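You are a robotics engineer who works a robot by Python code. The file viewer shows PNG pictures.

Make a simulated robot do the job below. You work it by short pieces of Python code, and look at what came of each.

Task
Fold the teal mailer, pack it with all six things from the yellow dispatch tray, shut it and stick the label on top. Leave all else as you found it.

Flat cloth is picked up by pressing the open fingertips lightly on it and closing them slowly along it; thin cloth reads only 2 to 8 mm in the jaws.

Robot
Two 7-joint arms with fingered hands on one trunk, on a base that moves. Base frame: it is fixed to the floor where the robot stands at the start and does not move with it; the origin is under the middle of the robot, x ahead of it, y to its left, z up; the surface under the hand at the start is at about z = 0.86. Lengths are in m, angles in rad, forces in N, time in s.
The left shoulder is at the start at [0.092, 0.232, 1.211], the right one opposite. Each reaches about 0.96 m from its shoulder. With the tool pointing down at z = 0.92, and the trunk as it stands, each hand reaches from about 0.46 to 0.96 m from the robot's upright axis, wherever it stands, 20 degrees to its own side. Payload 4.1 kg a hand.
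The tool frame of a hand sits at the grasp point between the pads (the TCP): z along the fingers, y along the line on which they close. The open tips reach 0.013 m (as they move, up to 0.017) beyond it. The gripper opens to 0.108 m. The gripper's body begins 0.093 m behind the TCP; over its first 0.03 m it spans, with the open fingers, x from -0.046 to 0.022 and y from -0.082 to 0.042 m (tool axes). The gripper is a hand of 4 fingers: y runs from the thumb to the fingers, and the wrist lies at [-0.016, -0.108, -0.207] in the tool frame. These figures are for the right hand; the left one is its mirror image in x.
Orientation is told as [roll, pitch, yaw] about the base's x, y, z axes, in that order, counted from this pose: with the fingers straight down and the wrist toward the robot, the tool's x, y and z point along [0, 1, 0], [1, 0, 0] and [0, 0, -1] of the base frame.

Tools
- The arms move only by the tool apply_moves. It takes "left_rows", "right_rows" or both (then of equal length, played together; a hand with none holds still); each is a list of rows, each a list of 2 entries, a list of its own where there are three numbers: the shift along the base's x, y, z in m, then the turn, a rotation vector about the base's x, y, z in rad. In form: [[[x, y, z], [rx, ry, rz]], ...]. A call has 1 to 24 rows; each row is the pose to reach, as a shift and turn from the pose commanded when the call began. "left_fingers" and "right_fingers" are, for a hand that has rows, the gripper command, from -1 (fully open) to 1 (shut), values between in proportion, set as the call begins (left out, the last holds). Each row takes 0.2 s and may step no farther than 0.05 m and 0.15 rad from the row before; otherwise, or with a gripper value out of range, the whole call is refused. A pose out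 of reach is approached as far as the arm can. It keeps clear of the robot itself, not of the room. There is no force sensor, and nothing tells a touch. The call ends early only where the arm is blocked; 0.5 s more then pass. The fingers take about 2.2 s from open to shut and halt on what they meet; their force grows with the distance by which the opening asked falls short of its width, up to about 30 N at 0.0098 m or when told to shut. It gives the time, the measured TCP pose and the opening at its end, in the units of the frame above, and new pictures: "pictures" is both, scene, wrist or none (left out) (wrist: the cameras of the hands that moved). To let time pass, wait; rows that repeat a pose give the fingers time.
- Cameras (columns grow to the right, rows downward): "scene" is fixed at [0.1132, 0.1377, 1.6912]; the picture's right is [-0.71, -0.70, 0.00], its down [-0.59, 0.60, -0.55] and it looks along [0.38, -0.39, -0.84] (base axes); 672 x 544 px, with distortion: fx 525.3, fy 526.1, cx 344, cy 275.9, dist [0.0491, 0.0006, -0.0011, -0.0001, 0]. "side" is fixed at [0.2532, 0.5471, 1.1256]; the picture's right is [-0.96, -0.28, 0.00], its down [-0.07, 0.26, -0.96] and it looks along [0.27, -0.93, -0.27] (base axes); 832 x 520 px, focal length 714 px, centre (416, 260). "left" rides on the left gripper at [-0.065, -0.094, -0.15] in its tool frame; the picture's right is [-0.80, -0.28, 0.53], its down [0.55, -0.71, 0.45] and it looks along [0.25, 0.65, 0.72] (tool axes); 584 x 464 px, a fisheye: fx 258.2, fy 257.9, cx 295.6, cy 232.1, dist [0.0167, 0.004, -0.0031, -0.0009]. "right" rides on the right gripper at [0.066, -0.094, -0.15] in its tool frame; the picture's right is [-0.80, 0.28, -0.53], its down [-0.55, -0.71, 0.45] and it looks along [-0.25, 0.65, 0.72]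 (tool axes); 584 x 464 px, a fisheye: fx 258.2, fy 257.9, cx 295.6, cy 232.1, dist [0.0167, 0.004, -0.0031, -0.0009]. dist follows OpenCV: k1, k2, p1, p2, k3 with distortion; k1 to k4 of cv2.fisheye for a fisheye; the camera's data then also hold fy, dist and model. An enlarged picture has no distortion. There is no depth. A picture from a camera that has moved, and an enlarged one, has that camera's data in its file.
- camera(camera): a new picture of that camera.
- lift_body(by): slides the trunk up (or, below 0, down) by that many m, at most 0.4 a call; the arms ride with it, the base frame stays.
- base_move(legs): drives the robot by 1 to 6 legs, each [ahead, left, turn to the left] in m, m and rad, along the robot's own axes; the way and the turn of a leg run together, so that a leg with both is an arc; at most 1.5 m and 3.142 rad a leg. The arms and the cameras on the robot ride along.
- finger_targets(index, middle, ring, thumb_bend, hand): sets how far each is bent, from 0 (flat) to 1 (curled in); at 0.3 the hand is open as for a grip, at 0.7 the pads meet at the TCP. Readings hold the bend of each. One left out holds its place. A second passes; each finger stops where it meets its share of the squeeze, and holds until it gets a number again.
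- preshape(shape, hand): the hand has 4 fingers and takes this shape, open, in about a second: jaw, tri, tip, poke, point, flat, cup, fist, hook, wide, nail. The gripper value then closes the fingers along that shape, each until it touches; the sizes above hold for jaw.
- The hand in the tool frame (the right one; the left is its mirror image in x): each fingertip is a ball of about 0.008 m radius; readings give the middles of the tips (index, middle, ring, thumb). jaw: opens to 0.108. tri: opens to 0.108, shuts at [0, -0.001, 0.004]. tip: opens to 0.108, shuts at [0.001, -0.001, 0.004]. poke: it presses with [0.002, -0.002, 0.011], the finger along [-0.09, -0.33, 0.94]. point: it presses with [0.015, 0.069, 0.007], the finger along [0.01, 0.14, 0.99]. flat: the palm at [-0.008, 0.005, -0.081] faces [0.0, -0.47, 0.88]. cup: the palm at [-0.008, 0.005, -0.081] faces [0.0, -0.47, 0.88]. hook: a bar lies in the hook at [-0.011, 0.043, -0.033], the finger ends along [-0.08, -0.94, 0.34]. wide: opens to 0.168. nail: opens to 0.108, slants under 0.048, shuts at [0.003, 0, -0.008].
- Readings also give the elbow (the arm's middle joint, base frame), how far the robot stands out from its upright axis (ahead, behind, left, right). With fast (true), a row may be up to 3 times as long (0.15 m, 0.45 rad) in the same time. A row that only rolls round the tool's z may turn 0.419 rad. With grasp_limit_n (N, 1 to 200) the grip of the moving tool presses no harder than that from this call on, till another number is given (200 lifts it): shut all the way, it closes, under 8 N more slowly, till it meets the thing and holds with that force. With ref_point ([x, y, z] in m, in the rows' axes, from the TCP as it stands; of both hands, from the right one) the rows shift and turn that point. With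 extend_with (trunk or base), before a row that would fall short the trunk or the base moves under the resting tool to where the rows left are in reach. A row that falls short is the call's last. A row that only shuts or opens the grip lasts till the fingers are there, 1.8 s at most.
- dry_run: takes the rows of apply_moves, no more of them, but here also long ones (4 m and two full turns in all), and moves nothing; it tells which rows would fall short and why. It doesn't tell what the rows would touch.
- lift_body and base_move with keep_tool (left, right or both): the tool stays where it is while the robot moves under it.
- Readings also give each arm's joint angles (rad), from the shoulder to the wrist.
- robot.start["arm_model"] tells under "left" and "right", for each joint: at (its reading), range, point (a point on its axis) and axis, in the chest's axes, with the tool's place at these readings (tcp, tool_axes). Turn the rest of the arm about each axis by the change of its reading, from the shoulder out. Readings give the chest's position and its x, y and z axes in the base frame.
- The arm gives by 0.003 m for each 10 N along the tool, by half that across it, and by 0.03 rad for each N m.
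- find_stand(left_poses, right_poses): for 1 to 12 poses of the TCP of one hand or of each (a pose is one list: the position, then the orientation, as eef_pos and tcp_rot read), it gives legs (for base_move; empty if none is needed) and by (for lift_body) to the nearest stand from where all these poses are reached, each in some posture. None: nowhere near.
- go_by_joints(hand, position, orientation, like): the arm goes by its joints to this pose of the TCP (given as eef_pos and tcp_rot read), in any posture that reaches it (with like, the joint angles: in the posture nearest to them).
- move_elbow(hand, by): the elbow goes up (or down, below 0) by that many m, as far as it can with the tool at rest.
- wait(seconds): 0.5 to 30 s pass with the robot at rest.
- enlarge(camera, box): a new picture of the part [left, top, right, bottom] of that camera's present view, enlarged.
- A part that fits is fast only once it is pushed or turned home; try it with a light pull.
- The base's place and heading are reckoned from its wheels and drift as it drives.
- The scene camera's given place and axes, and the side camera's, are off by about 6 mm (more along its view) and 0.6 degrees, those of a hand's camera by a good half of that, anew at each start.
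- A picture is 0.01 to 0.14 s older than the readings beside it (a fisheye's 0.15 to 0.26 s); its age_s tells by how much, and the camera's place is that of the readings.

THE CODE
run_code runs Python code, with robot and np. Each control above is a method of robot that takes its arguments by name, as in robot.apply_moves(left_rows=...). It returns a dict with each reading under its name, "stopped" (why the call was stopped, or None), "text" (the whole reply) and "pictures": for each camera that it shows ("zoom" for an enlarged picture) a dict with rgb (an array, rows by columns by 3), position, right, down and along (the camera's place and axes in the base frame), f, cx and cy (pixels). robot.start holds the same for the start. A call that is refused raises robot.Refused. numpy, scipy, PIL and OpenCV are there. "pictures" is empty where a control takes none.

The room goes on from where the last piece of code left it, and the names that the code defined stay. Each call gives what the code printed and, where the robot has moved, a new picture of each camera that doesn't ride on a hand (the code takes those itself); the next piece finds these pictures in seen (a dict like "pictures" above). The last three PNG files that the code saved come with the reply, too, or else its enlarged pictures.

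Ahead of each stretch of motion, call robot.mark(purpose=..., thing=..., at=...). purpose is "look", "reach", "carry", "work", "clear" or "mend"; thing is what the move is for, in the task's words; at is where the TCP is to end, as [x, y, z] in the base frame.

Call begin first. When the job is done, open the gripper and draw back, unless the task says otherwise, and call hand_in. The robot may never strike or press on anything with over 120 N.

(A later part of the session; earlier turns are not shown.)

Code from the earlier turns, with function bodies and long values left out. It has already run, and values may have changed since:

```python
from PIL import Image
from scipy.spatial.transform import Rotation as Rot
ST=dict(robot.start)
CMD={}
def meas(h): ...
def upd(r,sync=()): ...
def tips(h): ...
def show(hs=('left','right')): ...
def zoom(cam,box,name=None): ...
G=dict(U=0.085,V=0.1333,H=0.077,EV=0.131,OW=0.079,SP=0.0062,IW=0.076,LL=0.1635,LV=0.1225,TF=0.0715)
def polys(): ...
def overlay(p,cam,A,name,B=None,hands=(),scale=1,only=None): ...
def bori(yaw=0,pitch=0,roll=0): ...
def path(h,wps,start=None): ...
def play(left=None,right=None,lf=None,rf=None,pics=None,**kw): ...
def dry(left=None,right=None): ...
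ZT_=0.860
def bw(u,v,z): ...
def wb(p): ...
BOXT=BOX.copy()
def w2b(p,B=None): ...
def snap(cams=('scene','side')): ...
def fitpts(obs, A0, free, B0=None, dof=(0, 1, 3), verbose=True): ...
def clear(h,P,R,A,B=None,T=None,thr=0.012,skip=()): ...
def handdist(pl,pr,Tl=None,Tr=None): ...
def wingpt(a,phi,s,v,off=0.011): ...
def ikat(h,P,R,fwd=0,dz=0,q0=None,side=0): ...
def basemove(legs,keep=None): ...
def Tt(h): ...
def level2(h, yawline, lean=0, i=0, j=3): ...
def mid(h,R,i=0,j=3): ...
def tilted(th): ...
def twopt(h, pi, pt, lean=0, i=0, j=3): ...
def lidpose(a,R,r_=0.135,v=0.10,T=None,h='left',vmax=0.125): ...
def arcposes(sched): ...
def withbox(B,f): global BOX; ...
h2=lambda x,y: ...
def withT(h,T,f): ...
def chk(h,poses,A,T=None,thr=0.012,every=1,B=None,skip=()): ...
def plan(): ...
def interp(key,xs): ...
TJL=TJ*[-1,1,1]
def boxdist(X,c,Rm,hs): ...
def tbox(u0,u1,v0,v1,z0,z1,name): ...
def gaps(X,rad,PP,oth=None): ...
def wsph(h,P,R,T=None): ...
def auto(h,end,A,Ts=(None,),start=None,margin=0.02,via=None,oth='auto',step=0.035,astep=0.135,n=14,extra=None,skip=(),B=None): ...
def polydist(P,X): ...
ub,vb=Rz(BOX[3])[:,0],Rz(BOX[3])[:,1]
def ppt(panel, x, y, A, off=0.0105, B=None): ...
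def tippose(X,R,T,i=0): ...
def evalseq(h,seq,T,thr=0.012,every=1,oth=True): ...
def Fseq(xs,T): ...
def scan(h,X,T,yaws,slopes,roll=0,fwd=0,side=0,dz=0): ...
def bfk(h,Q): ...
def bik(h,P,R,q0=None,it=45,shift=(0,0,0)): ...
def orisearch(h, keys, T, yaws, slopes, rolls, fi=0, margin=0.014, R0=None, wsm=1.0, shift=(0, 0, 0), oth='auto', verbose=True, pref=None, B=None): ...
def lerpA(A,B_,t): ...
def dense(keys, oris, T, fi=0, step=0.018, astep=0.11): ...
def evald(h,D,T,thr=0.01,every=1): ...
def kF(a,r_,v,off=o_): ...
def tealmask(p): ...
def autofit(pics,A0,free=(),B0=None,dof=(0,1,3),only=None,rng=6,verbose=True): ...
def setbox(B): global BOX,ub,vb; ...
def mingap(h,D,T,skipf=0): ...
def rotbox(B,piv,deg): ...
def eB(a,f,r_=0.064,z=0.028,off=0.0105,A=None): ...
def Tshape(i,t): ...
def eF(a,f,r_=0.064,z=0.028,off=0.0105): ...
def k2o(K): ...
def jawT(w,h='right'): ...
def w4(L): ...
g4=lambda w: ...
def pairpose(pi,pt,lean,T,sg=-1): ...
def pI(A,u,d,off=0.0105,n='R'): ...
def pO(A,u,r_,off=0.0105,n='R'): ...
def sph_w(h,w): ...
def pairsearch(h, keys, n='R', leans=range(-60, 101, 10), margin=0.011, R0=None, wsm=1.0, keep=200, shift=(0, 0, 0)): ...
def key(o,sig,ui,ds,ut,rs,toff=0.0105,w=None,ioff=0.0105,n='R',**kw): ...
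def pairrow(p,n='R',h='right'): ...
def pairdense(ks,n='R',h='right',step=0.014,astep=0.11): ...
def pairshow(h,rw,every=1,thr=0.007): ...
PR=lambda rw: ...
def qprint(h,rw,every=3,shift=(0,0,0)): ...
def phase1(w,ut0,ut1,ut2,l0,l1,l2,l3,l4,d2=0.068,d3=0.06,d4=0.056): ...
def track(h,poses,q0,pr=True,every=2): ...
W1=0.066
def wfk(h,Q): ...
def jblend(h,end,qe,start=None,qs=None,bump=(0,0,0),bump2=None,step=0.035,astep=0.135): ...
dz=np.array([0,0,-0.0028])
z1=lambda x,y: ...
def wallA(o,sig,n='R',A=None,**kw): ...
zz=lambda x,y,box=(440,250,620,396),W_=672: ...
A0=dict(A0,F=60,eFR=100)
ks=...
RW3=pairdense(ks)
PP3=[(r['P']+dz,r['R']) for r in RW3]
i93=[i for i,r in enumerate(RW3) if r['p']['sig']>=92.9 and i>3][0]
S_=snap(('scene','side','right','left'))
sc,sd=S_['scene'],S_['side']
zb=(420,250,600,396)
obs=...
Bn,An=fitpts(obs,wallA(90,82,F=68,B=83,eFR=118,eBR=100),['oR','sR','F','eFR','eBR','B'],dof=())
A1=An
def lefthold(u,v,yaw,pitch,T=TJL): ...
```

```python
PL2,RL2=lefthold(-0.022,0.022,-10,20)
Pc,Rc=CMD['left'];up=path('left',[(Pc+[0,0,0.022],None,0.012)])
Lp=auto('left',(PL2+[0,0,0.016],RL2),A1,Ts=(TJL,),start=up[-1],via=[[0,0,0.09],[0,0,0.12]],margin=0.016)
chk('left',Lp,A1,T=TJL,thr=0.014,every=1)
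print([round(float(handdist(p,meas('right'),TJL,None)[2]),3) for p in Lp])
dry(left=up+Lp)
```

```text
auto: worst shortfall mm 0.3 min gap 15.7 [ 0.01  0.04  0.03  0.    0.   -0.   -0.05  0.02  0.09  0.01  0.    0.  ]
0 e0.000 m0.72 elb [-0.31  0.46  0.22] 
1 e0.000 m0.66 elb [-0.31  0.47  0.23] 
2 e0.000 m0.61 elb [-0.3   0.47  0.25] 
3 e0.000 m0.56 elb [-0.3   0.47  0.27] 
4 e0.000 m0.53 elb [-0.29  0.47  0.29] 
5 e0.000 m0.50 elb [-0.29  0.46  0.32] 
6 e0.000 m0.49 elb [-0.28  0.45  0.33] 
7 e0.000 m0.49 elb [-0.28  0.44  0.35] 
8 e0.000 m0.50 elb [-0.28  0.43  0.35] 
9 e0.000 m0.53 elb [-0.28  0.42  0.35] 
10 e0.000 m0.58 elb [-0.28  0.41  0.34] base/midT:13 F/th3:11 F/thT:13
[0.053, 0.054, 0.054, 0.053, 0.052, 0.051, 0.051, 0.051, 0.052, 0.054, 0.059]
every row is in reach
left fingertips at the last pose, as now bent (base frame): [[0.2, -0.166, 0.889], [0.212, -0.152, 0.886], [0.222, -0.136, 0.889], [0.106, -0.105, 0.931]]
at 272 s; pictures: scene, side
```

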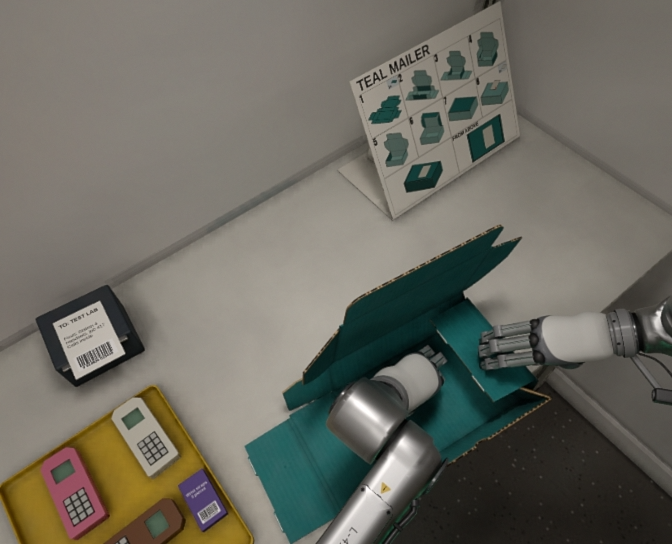

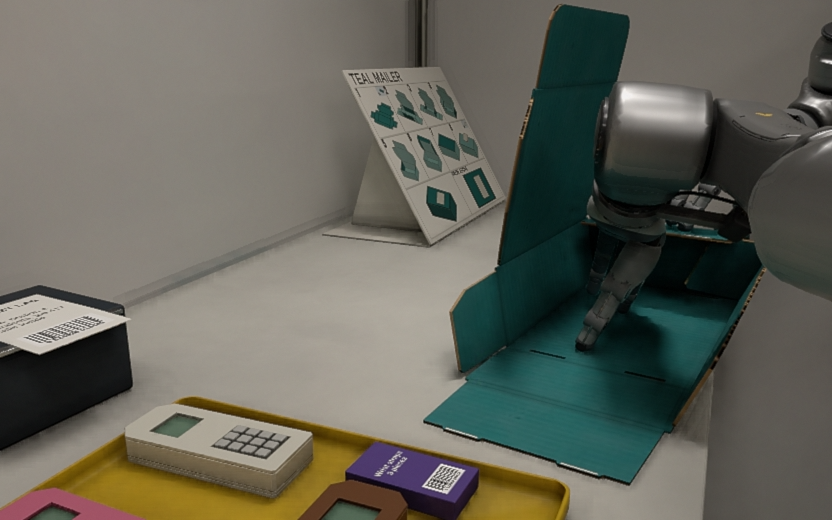

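```python
import time, inspect
pc={c:robot.camera(camera=c)['pictures'][c] for c in ('scene','side','left','right')}
im=Image.new('RGB',(1504,1008))
im.paste(Image.fromarray(pc['scene']['rgb']),(0,0)); im.paste(Image.fromarray(pc['side']['rgb']),(672,0))
im.paste(Image.fromarray(pc['left']['rgb']),(0,544)); im.paste(Image.fromarray(pc['right']['rgb']),(672,544))
im.save('all.png')
print(G); print(polys.keys() if hasattr(polys,'keys') else polys)
print(PL2,RL2,len(up),len(Lp))
```

```text
{'U': 0.085, 'V': 0.1333, 'H': 0.077, 'EV': 0.131, 'OW': 0.079, 'SP': 0.0062, 'IW': 0.076, 'LL': 0.1635, 'LV': 0.1225, 'TF': 0.0715}
<function polys at 0x7f18667465c0>
[ 0.1559 -0.1359  0.8957] [[ 0.4128  0.8486 -0.3309]
 [ 0.9095 -0.4037  0.0995]
 [-0.0492 -0.342  -0.9384]] 2 11
at 275 s; pictures: all.png
```

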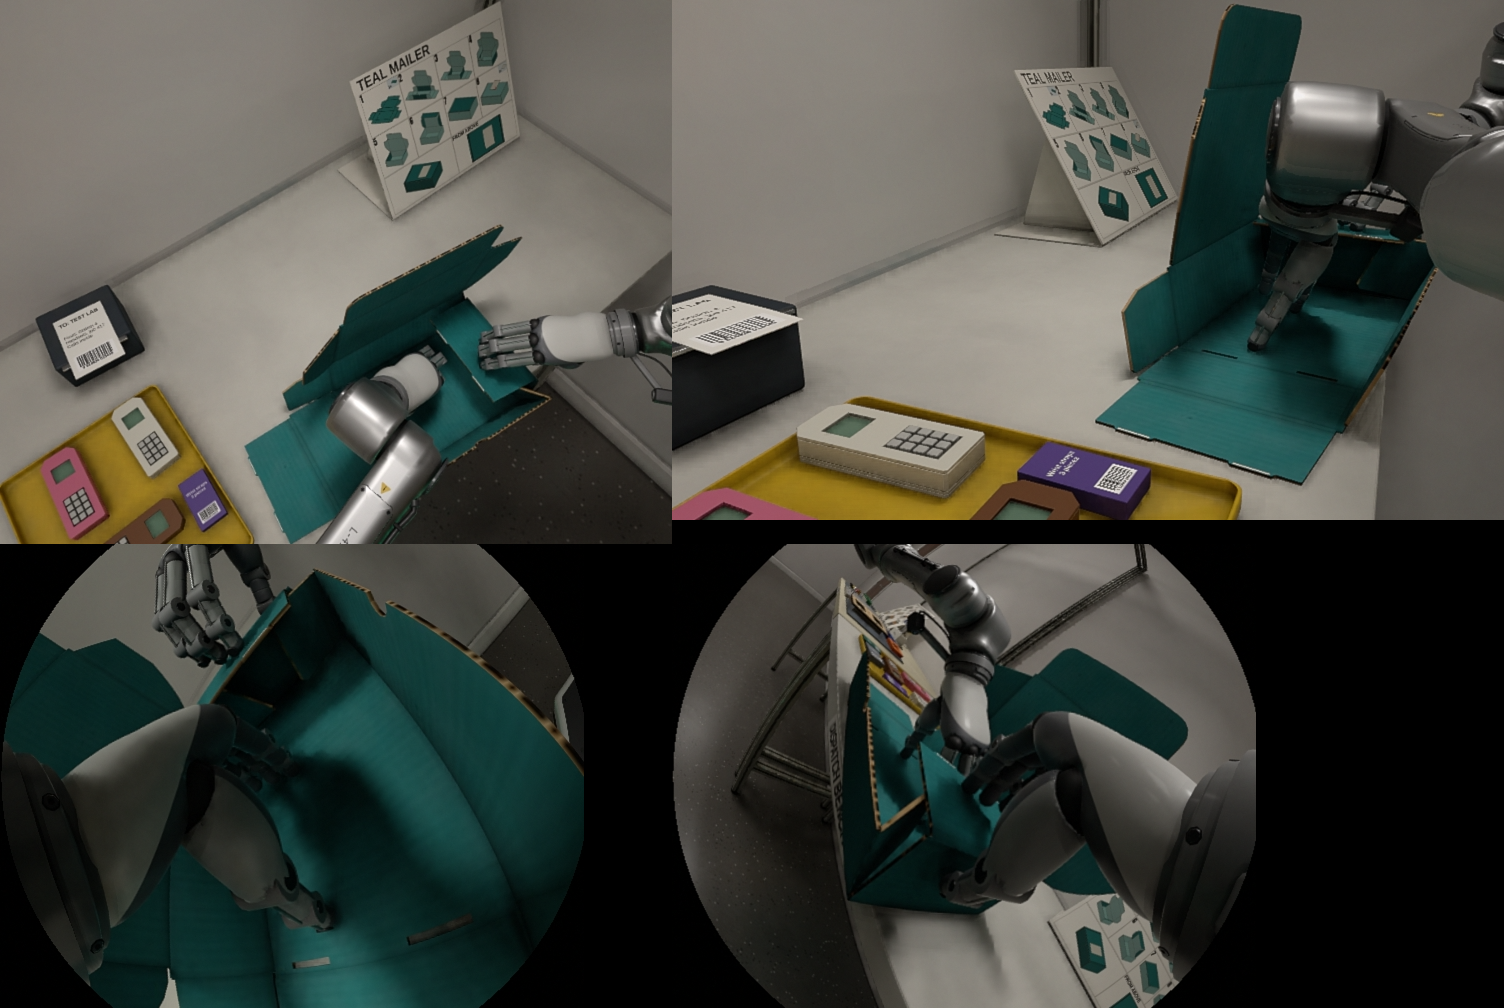

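```python
show()
for P,R in up+Lp: print(wb(P).round(3), wb(P+TJL@R.T).round(3)[[0,3]].tolist())
print(wb(PL2+TJL@RL2.T).round(3))
print(wb(tips('right')).round(3), wb(tips('left')).round(3))
zl=zoom('left',[170,0,450,222],'zl.png')
zr=zoom('right',[130,130,410,400],'zr.png')
zs=zoom('scene',[420,270,600,416],'zs.png')
```

```text
left pos [0.2537, -0.1515, 0.8721] rot [ 15.6  -2.9 -99. ] open 0.1004 jaw [0.33, 0.3, 0.3, 0.34] q [1.14, 0.527, -1.204, 1.745, 1.161, -0.845, -0.295] elbow [0.1122, 0.2989, 1.0694]
   err mm [ 0.1 -4.8  9.2] deg [-0.5 -0.2 -0.1]
right pos [0.1618, -0.2756, 0.9404] rot [-15.4 -29.3  53.9] open 0.0679 jaw [0.44, 0.46, 0.46, 0.45] q [1.309, 1.553, -1.625, 2.292, 2.854, 0.194, -1.559] elbow [-0.1863, -0.5977, 1.2642]
   err mm [-0.8 -2.2  7.3] deg [ 0.7 -1.  -0.2]
[0.017 0.038 0.014] [[0.017, -0.024, 0.01], [0.018, 0.099, 0.011]]
[0.017 0.038 0.025] [[0.017, -0.024, 0.021], [0.018, 0.099, 0.022]]
[0.007 0.045 0.037] [[0.013, -0.017, 0.032], [-0.001, 0.106, 0.035]]
[-0.006  0.049  0.049] [[0.007, -0.011, 0.043], [-0.02, 0.108, 0.048]]
[-0.019  0.05   0.061] [[0.001, -0.008, 0.054], [-0.041, 0.108, 0.061]]
[-0.033  0.049  0.072] [[-0.007, -0.006, 0.063], [-0.061, 0.104, 0.074]]
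[-0.046  0.047  0.081] [[-0.014, -0.005, 0.07], [-0.08, 0.098, 0.085]]
[-0.059  0.043  0.087] [[-0.021, -0.004, 0.075], [-0.098, 0.09, 0.094]]
[-0.069  0.039  0.09 ] [[-0.027, -0.004, 0.076], [-0.113, 0.08, 0.099]]
[-0.077  0.034  0.089] [[-0.031, -0.003, 0.072], [-0.126, 0.07, 0.1]]
[-0.082  0.029  0.083] [[-0.033, -0.002, 0.064], [-0.134, 0.059, 0.097]]
[-0.083  0.025  0.071] [[-0.031, -0.0, 0.049], [-0.138, 0.049, 0.087]]
[-0.08   0.022  0.052] [[-0.026, 0.003, 0.027], [-0.136, 0.039, 0.07]]
[[-0.026  0.003  0.011]
 [-0.022  0.022  0.01 ]
 [-0.018  0.04   0.013]
 [-0.136  0.039  0.054]]
[[-0.028 -0.072  0.097]
 [-0.015 -0.081  0.099]
 [-0.001 -0.09   0.107]
 [-0.044 -0.145  0.058]] [[ 0.019 -0.025  0.009]
 [ 0.037 -0.027  0.015]
 [ 0.052 -0.026  0.023]
 [ 0.019  0.096  0.009]]
at 278 s; pictures: zl.png, zr.png, zs.png
```

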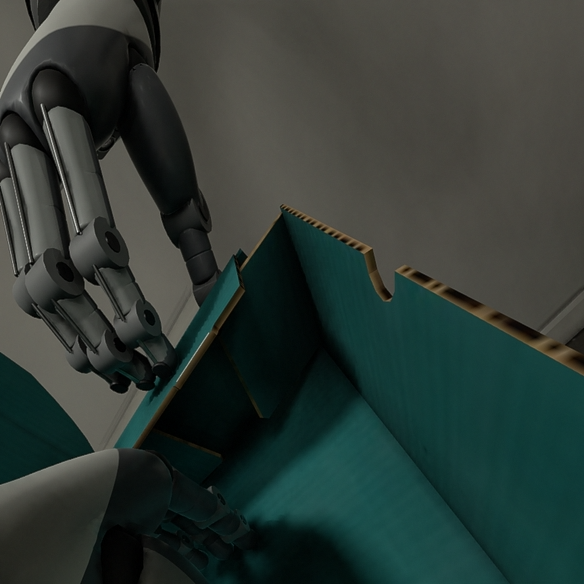

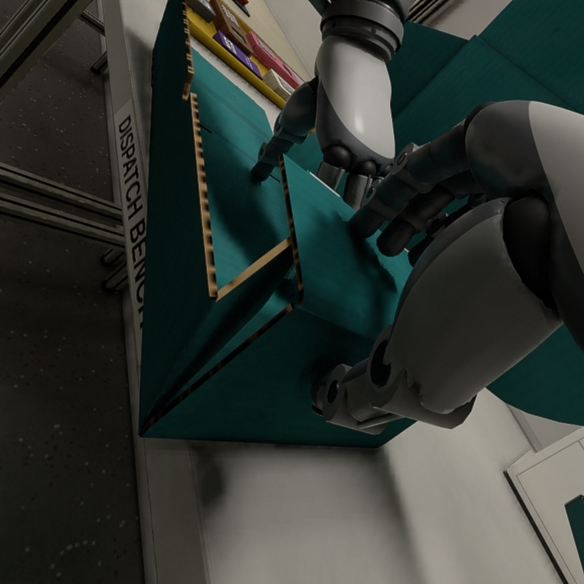

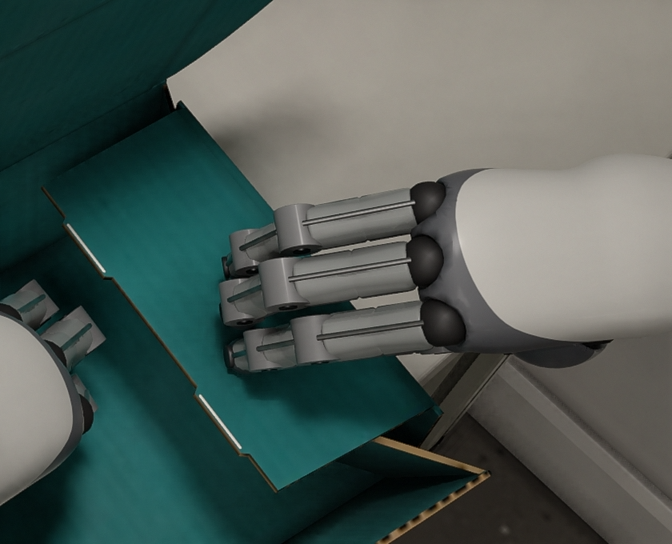

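```python
print(len(RW3),i93)
for i,r in enumerate(RW3): print(i,{k:(round(float(v),3) if v is not None else None) for k,v in r['p'].items()},round(r['r'],3))
print(dz, W1)
print(np.linalg.norm(RW3[i93]['P']+dz-CMD['right'][0]))
```

```text
13 10
0 {'o': 68.0, 'sig': 86.0, 'ui': -0.034, 'd': 0.042, 'ioff': 0.007, 'ut': -0.056, 'r': 0.041, 'toff': 0.024, 'lean': 52.0, 'w': 0.066, 'F': 60.0} 0.044
1 {'o': 73.0, 'sig': 77.0, 'ui': -0.033, 'd': 0.044, 'ioff': 0.009, 'ut': -0.053, 'r': 0.051, 'toff': 0.018, 'lean': 53.0, 'w': 0.066, 'F': 60.0} 0.043
2 {'o': 78.0, 'sig': 68.0, 'ui': -0.032, 'd': 0.046, 'ioff': 0.011, 'ut': -0.05, 'r': 0.06, 'toff': 0.011, 'lean': 54.0, 'w': 0.066, 'F': 60.0} 0.043
3 {'o': 82.0, 'sig': 63.667, 'ui': -0.031, 'd': 0.05, 'ioff': 0.011, 'ut': -0.048, 'r': 0.061, 'toff': 0.011, 'lean': 55.333, 'w': 0.066, 'F': 61.333, 'B': 80.0} 0.048
4 {'o': 86.0, 'sig': 59.333, 'ui': -0.031, 'd': 0.054, 'ioff': 0.011, 'ut': -0.047, 'r': 0.062, 'toff': 0.011, 'lean': 56.667, 'w': 0.066, 'F': 62.667, 'B': 80.0} 0.053
5 {'o': 90.0, 'sig': 55.0, 'ui': -0.03, 'd': 0.058, 'ioff': 0.011, 'ut': -0.045, 'r': 0.063, 'toff': 0.011, 'lean': 58.0, 'w': 0.066, 'F': 64.0, 'B': 80.0} 0.059
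6 {'o': 90.0, 'sig': 61.667, 'ui': -0.03, 'd': 0.059, 'ioff': 0.01, 'ut': -0.045, 'r': 0.061, 'toff': 0.011, 'lean': 59.333, 'w': 0.066, 'F': 66.667, 'B': 80.0} 0.059
7 {'o': 90.0, 'sig': 68.333, 'ui': -0.03, 'd': 0.06, 'ioff': 0.009, 'ut': -0.045, 'r': 0.06, 'toff': 0.011, 'lean': 60.667, 'w': 0.066, 'F': 69.333, 'B': 80.0} 0.059
8 {'o': 90.0, 'sig': 75.0, 'ui': -0.03, 'd': 0.061, 'ioff': 0.009, 'ut': -0.045, 'r': 0.058, 'toff': 0.011, 'lean': 62.0, 'w': 0.066, 'F': 72.0, 'B': 80.0} 0.058
9 {'o': 90.0, 'sig': 84.0, 'ui': -0.03, 'd': 0.062, 'ioff': 0.009, 'ut': -0.045, 'r': 0.054, 'toff': 0.011, 'lean': 64.0, 'w': 0.066, 'F': 77.0, 'B': 83.0} 0.055
10 {'o': 90.0, 'sig': 93.0, 'ui': -0.03, 'd': 0.063, 'ioff': 0.009, 'ut': -0.045, 'r': 0.05, 'toff': 0.011, 'lean': 66.0, 'w': 0.066, 'F': 82.0, 'B': 86.0} 0.051
11 {'o': 90.0, 'sig': 101.5, 'ui': -0.03, 'd': 0.064, 'ioff': 0.009, 'ut': -0.042, 'r': 0.045, 'toff': 0.011, 'lean': 68.0, 'w': 0.066, 'F': 85.0, 'B': 87.0} 0.043
12 {'o': 90.0, 'sig': 110.0, 'ui': -0.03, 'd': 0.065, 'ioff': 0.009, 'ut': -0.04, 'r': 0.04, 'toff': 0.011, 'lean': 70.0, 'w': 0.066, 'F': 88.0, 'B': 88.0} 0.031
[ 0.      0.     -0.0028] 0.066
0.0
at 278 s; pictures: none, as the robot has not moved
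```

```python
robot.mark(purpose='mend',thing='front wall of the teal mailer',at=[float(a) for a in PL2])
Pr,Rr=CMD['right']
Lq=up+Lp+[(PL2+[0,0,0.004],RL2),(PL2-[0,0,0.0075],RL2)]
r=play(left=Lq,right=[(Pr+[0,0,0.0045],Rr)])
show();print(wb(tips('left')).round(3),wb(tips('right')).round(3))
zl=zoom('left',[100,0,500,320],'zl.png')
zr=zoom('right',[130,130,410,400],'zr.png')
```

```text
left pos [0.1557, -0.1384, 0.8959] rot [ -2.9  19.1 -25.2] open 0.106 jaw [0.31, 0.32, 0.3, 0.21] q [1.152, 0.367, -1.166, 1.918, 0.932, -1.625, 1.332] elbow [0.1108, 0.2387, 1.0645]
   err mm [-0.2 -2.5  7.7] deg [-0.3 -0.9  0.2]
right pos [0.1624, -0.2743, 0.9423] rot [-15.2 -28.7  53.8] open 0.0672 jaw [0.46, 0.46, 0.46, 0.44] q [1.339, 1.545, -1.66, 2.288, 2.864, 0.199, -1.566] elbow [-0.1798, -0.5956, 1.2713]
   err mm [-0.2 -0.9  4.7] deg [ 0.4 -0.5 -0.1]
[[-0.027  0.002  0.014]
 [-0.023  0.02   0.013]
 [-0.016  0.037  0.014]
 [-0.139  0.038  0.056]] [[-0.029 -0.071  0.096]
 [-0.014 -0.08   0.1  ]
 [-0.001 -0.088  0.108]
 [-0.044 -0.144  0.061]]
at 281 s; pictures: scene, side, zl.png, zr.png
```

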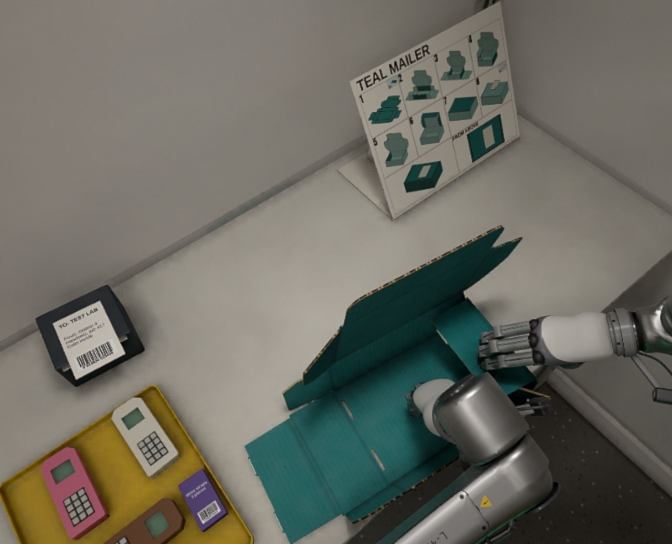

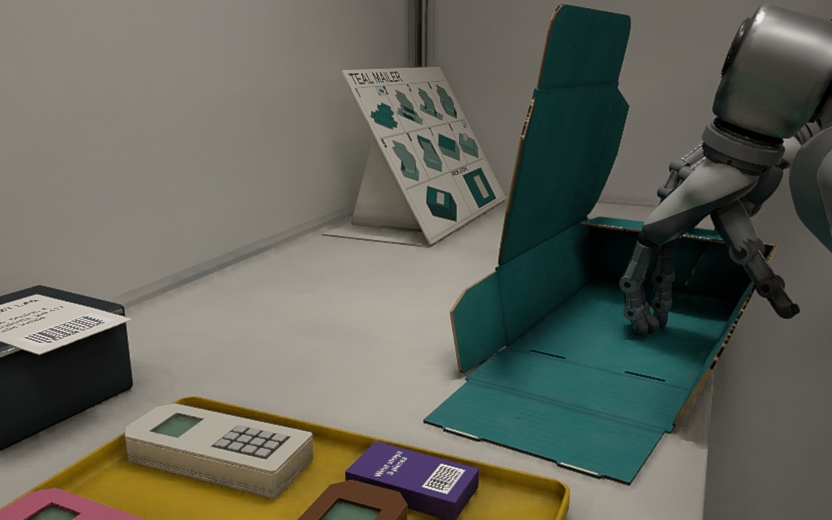

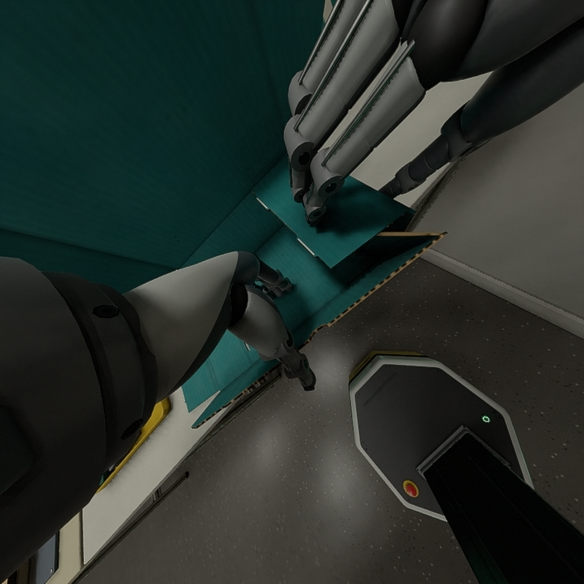

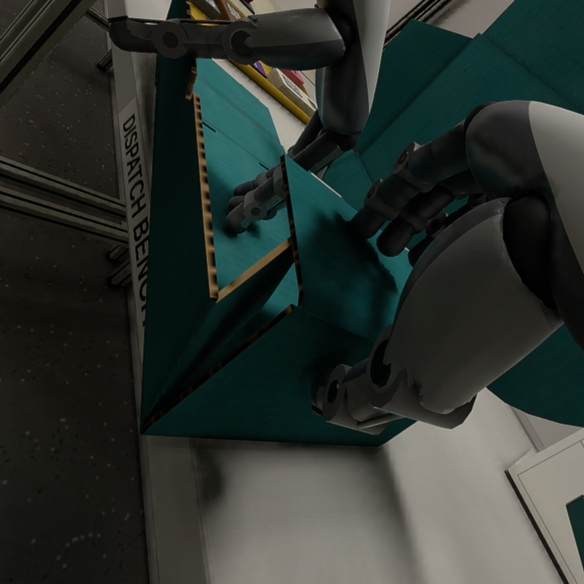

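```python
pp=[(RW3[i]['P']+dz-0.002*vb,RW3[i]['R']) for i in (8,7,6)]
robot.mark(purpose='mend',thing='inner right wall and front ear',at=[float(a) for a in pp[-1][0]])
dry(right=pp)
r=play(right=pp)
robot.mark(purpose='work',thing='front wall of the teal mailer',at=[float(a) for a in PL2])
r=upd(robot.finger_targets(thumb_bend=0.62,hand='left'))
show();print(wb(tips('left')).round(3),wb(tips('right')).round(3))
zl=zoom('left',[200,60,480,280],'zl.png')
zr=zoom('right',[130,130,410,400],'zr.png')
zs=zoom('side',[560,170,832,400],'zs.png')
```

```text
every row is in reach
right fingertips at the last pose, as now bent (base frame): [[0.175, -0.256, 0.977], [0.186, -0.269, 0.98], [0.195, -0.284, 0.986], [0.145, -0.306, 0.92]]
Traceback (most recent call last):
  File "code147", line 4, in <module>
    r=play(right=pp)
  File "code14", line 27, in play
    r=upd(robot.apply_moves(**a))
          ~~~~~~~~~~~~~~~~~^^^^^
Refused: row 1 steps farther than a row can; nothing moved
at 281 s; pictures: scene, side
```

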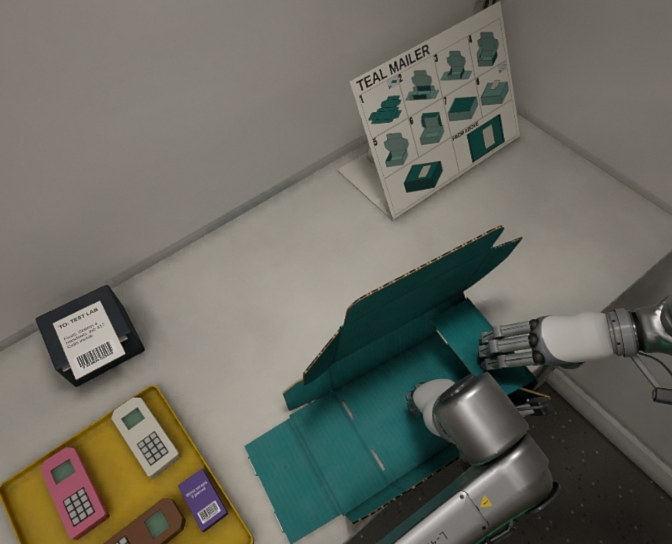

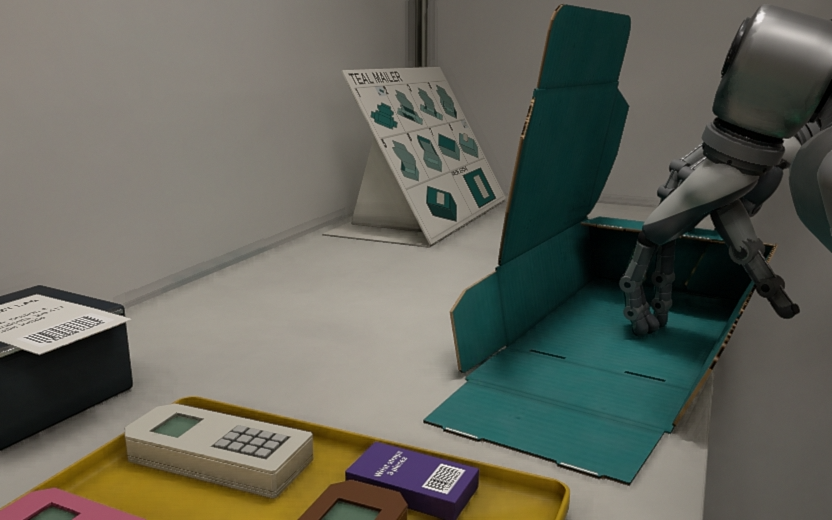

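```python
pp=[(RW3[9]['P']+dz-0.001*vb+[0,0,0.001],RW3[9]['R'])]+[(RW3[i]['P']+dz-0.002*vb,RW3[i]['R']) for i in (8,7,6)]
robot.mark(purpose='mend',thing='inner right wall and front ear',at=[float(a) for a in pp[-1][0]])
r=play(right=pp)
robot.mark(purpose='work',thing='front wall of the teal mailer',at=[float(a) for a in PL2])
r=upd(robot.finger_targets(thumb_bend=0.62,hand='left'))
show();print(wb(tips('left')).round(3),wb(tips('right')).round(3))
zl=zoom('left',[200,60,480,280],'zl.png')
zr=zoom('right',[130,130,410,400],'zr.png')
zs=zoom('side',[560,170,832,400],'zs.png')
```

```text
left pos [0.1556, -0.1387, 0.8949] rot [ -2.8  18.2 -25.3] open 0.086 fingers [0.31, 0.32, 0.3, 0.48] q [1.161, 0.377, -1.178, 1.932, 0.925, -1.614, 1.342] elbow [0.1128, 0.2418, 1.0636]
   err mm [-0.3 -2.8  6.7] deg [-0.6 -1.8  0.1]
right pos [0.1583, -0.2853, 0.9512] rot [-11.5 -47.6  48. ] open 0.0649 jaw [0.45, 0.46, 0.46, 0.47] q [0.586, 1.548, -1.073, 2.363, 1.944, 0.382, -0.819] elbow [-0.2505, -0.6182, 1.1838]
   err mm [-0.8 -1.3 -0.4] deg [0.2 0.1 0.2]
[[-0.027  0.001  0.014]
 [-0.024  0.019  0.013]
 [-0.016  0.037  0.014]
 [-0.117  0.03   0.045]] [[-0.029 -0.09   0.117]
 [-0.016 -0.1    0.119]
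 [-0.004 -0.112  0.125]
 [-0.045 -0.146  0.059]]
at 284 s; pictures: scene, side, zl.png, zr.png, zs.png
```

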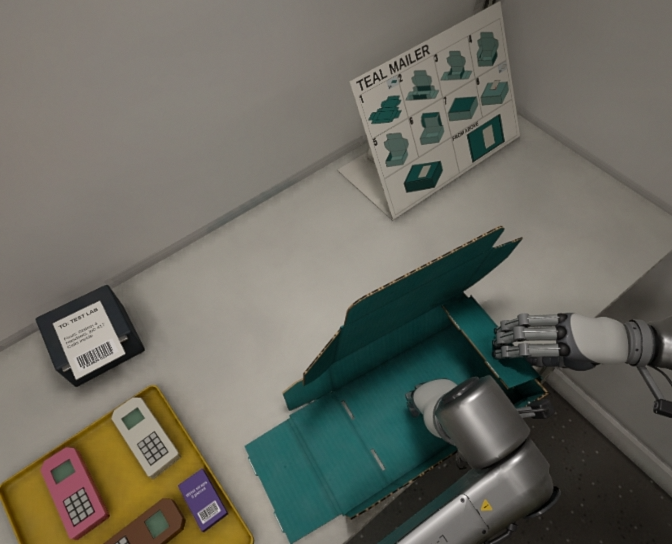

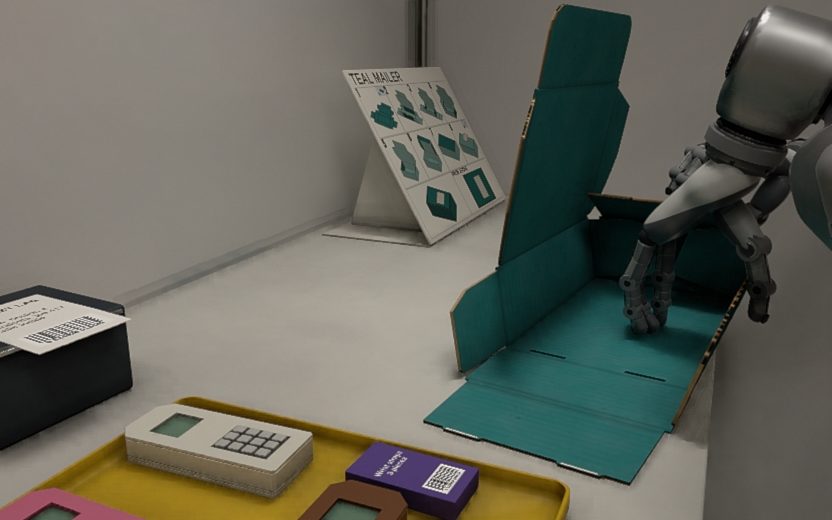

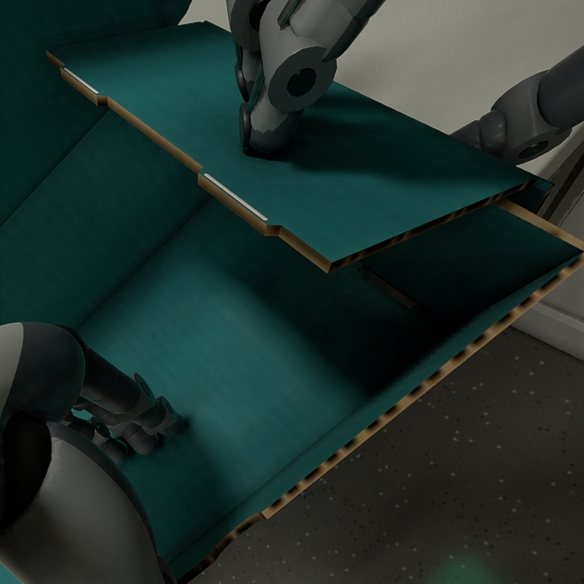

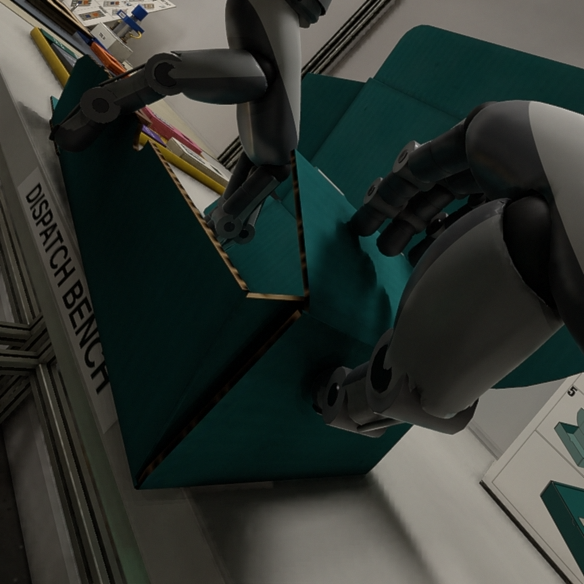

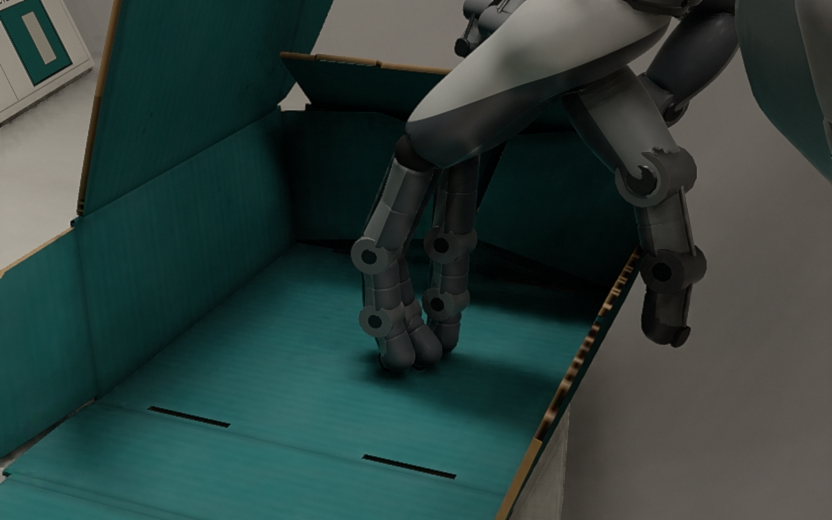

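```python
r=robot.camera(camera='side'); print(r['text'][:900])
upd(r); print(ST['left_bend'], wb(tips('left')).round(3))
pc=snap()
Bn,An=autofit(pc,dict(A1,F=74,sR=62,oR=89,eFR=95,eBR=95),free=('F','B','lid','oR','sR'))
overlay(pc['side'],'side',An,'o1.png',B=Bn,hands=('left',),scale=2)
pr_=snap(('right',))['right']; overlay(pr_,'right',An,'o2.png',B=Bn,scale=2)
```

```text
taken
[0.31, 0.32, 0.3, 0.48] [[-0.027  0.001  0.014]
 [-0.024  0.019  0.013]
 [-0.016  0.037  0.014]
 [-0.117  0.03   0.045]]
[  0.2275  -0.1786   0.8648 -15.3327] T [-0.1278  0.004 ] -7.7 {'F': 76.1, 'B': 81.8, 'wL': 20.0, 'lid': 17.7, 'eBL': -5.4, 'eBR': 95.0, 'eFR': 95.0, 'oR': 88.5, 'sR': 65.3, 'iR': 0.0} n [216, 186] med 0.58
at 284 s; pictures: o1.png, o2.png
```

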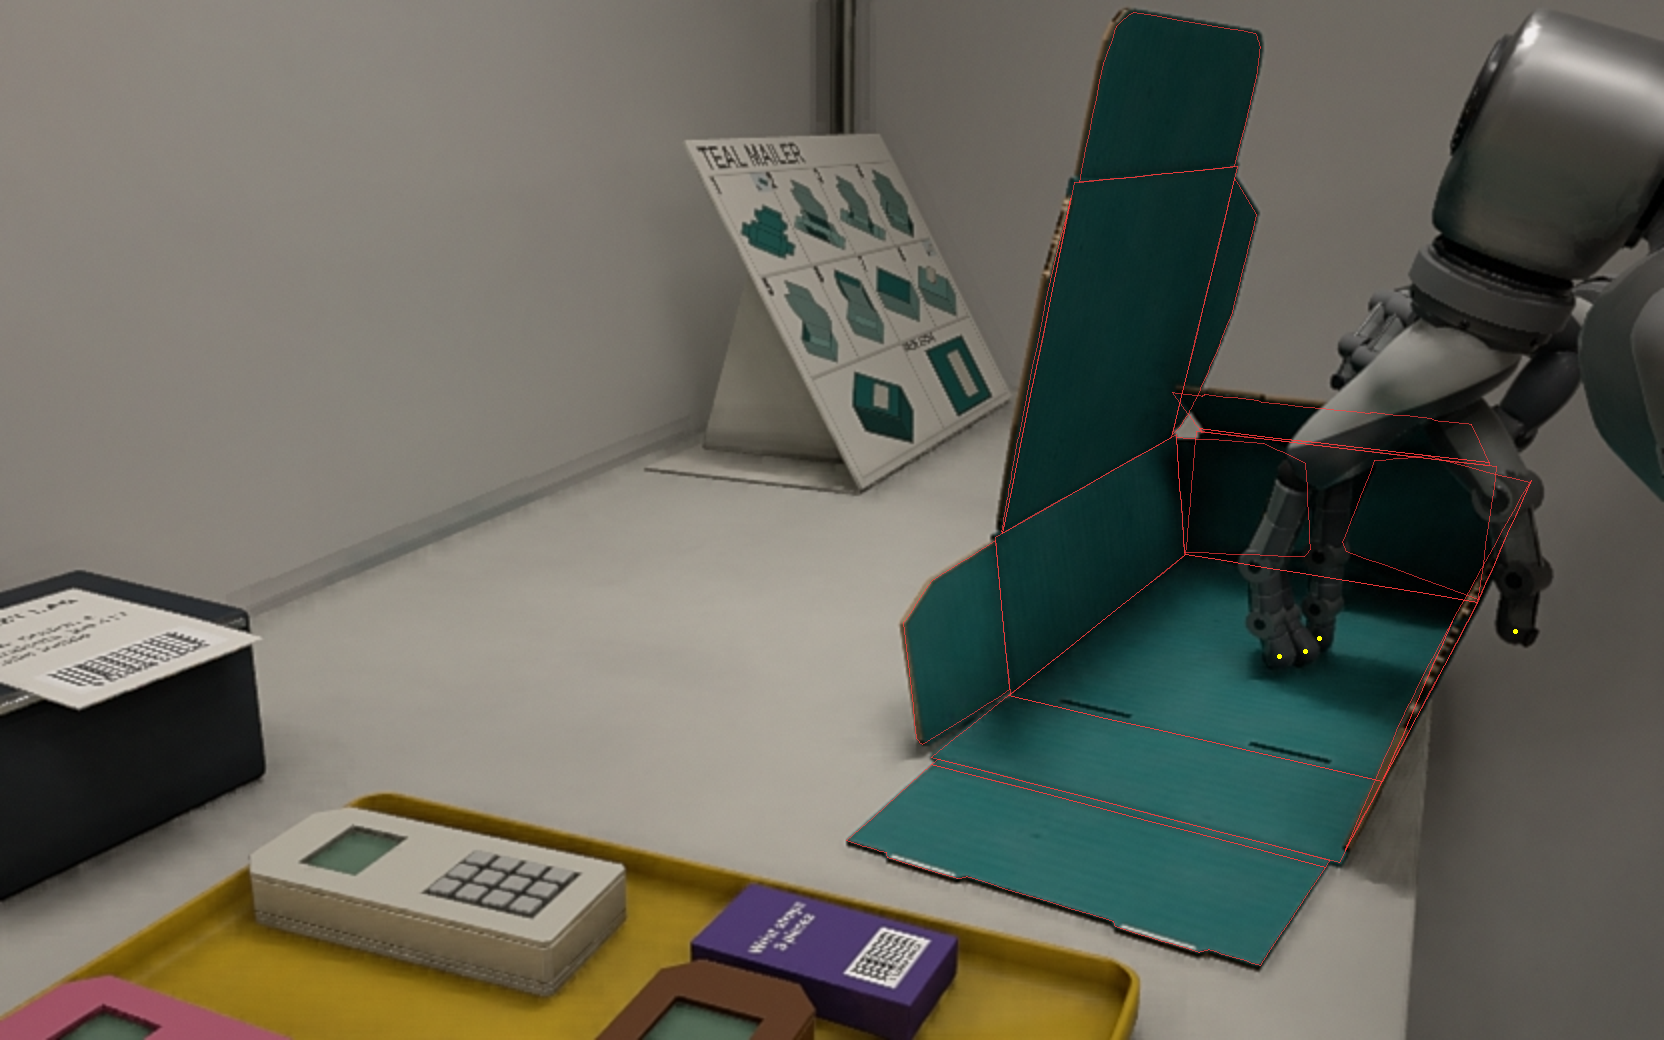

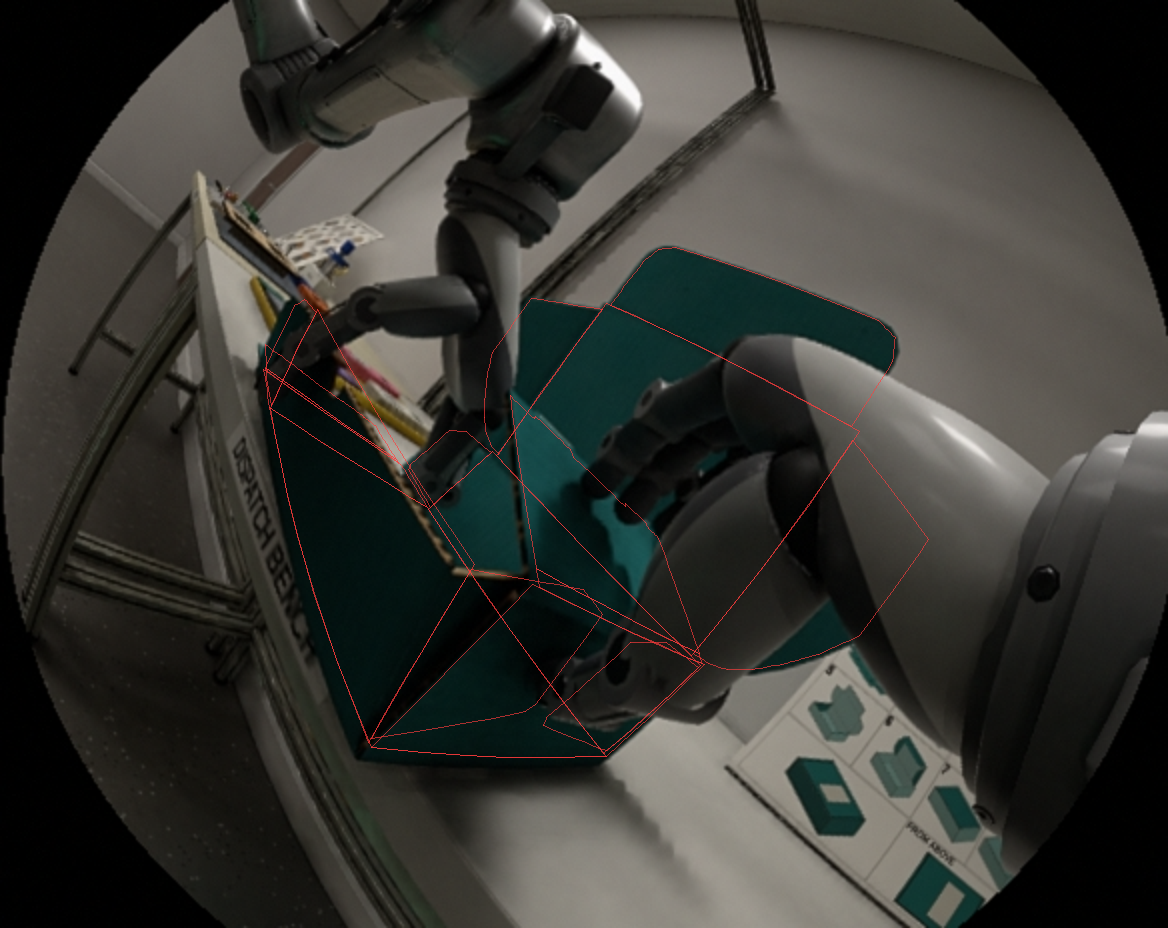

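```python
setbox(Bn); A1=An
r=upd(robot.finger_targets(thumb_bend=0.65,hand='left')); print(r['text'][:700])
show(('left',));print(wb(tips('left')).round(3))
zl=zoom('left',[200,60,480,280],'zl.png')
zr=zoom('right',[130,130,410,400],'zr.png')
zs=zoom('side',[560,170,832,400],'zs.png')
```

```text
time_s: 284.9
left_eef_pos: [0.1555, -0.1387, 0.8948]
left_tcp_rot: [-0.046, 0.317, -0.44]
left_opening: 0.0671
left_shape: fingers
left_bend: [0.31, 0.32, 0.3, 0.42]
left_fingertips: [[-0.0089, 0.0587, 0.0032], [0.009, 0.0588, 0.0038], [0.0278, 0.0628, 0.0], [0.0014, -0.022, 0.0041]]
left_joint angles: [1.161, 0.377, -1.178, 1.932, 0.923, -1.614, 1.344]
left_elbow: [0.1123, 0.2395, 1.0619]
right_eef_pos: [0.1582, -0.2852, 0.9513]
right_tcp_rot: [-0.204, -0.83, 0.837]
right_opening: 0.0655
right_shape: jaw
right_bend: [0.46, 0.46, 0.46, 0.46]
right_fingertips: [[0.0089, 0.0411, 0.0037], [-0.0095, 0.0398, 0.0038], [-0.0268, 0.041, -0.0003], [-0.0042, -0.0397, 0.0026]]
right_joint angles: [0.5
left pos [0.1555, -0.1387, 0.8948] rot [ -2.6  18.2 -25.2] open 0.0671 fingers [0.31, 0.32, 0.3, 0.42] q [1.161, 0.377, -1.178, 1.932, 0.923, -1.614, 1.344] elbow [0.1123, 0.2395, 1.0619]
   err mm [-0.4 -2.8  6.6] deg [-0.5 -1.8  0.1]
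[[-0.027  0.001  0.014]
 [-0.025  0.019  0.012]
 [-0.017  0.037  0.014]
 [-0.102  0.024  0.038]]
at 285 s; pictures: scene, side, zl.png, zr.png, zs.png
```

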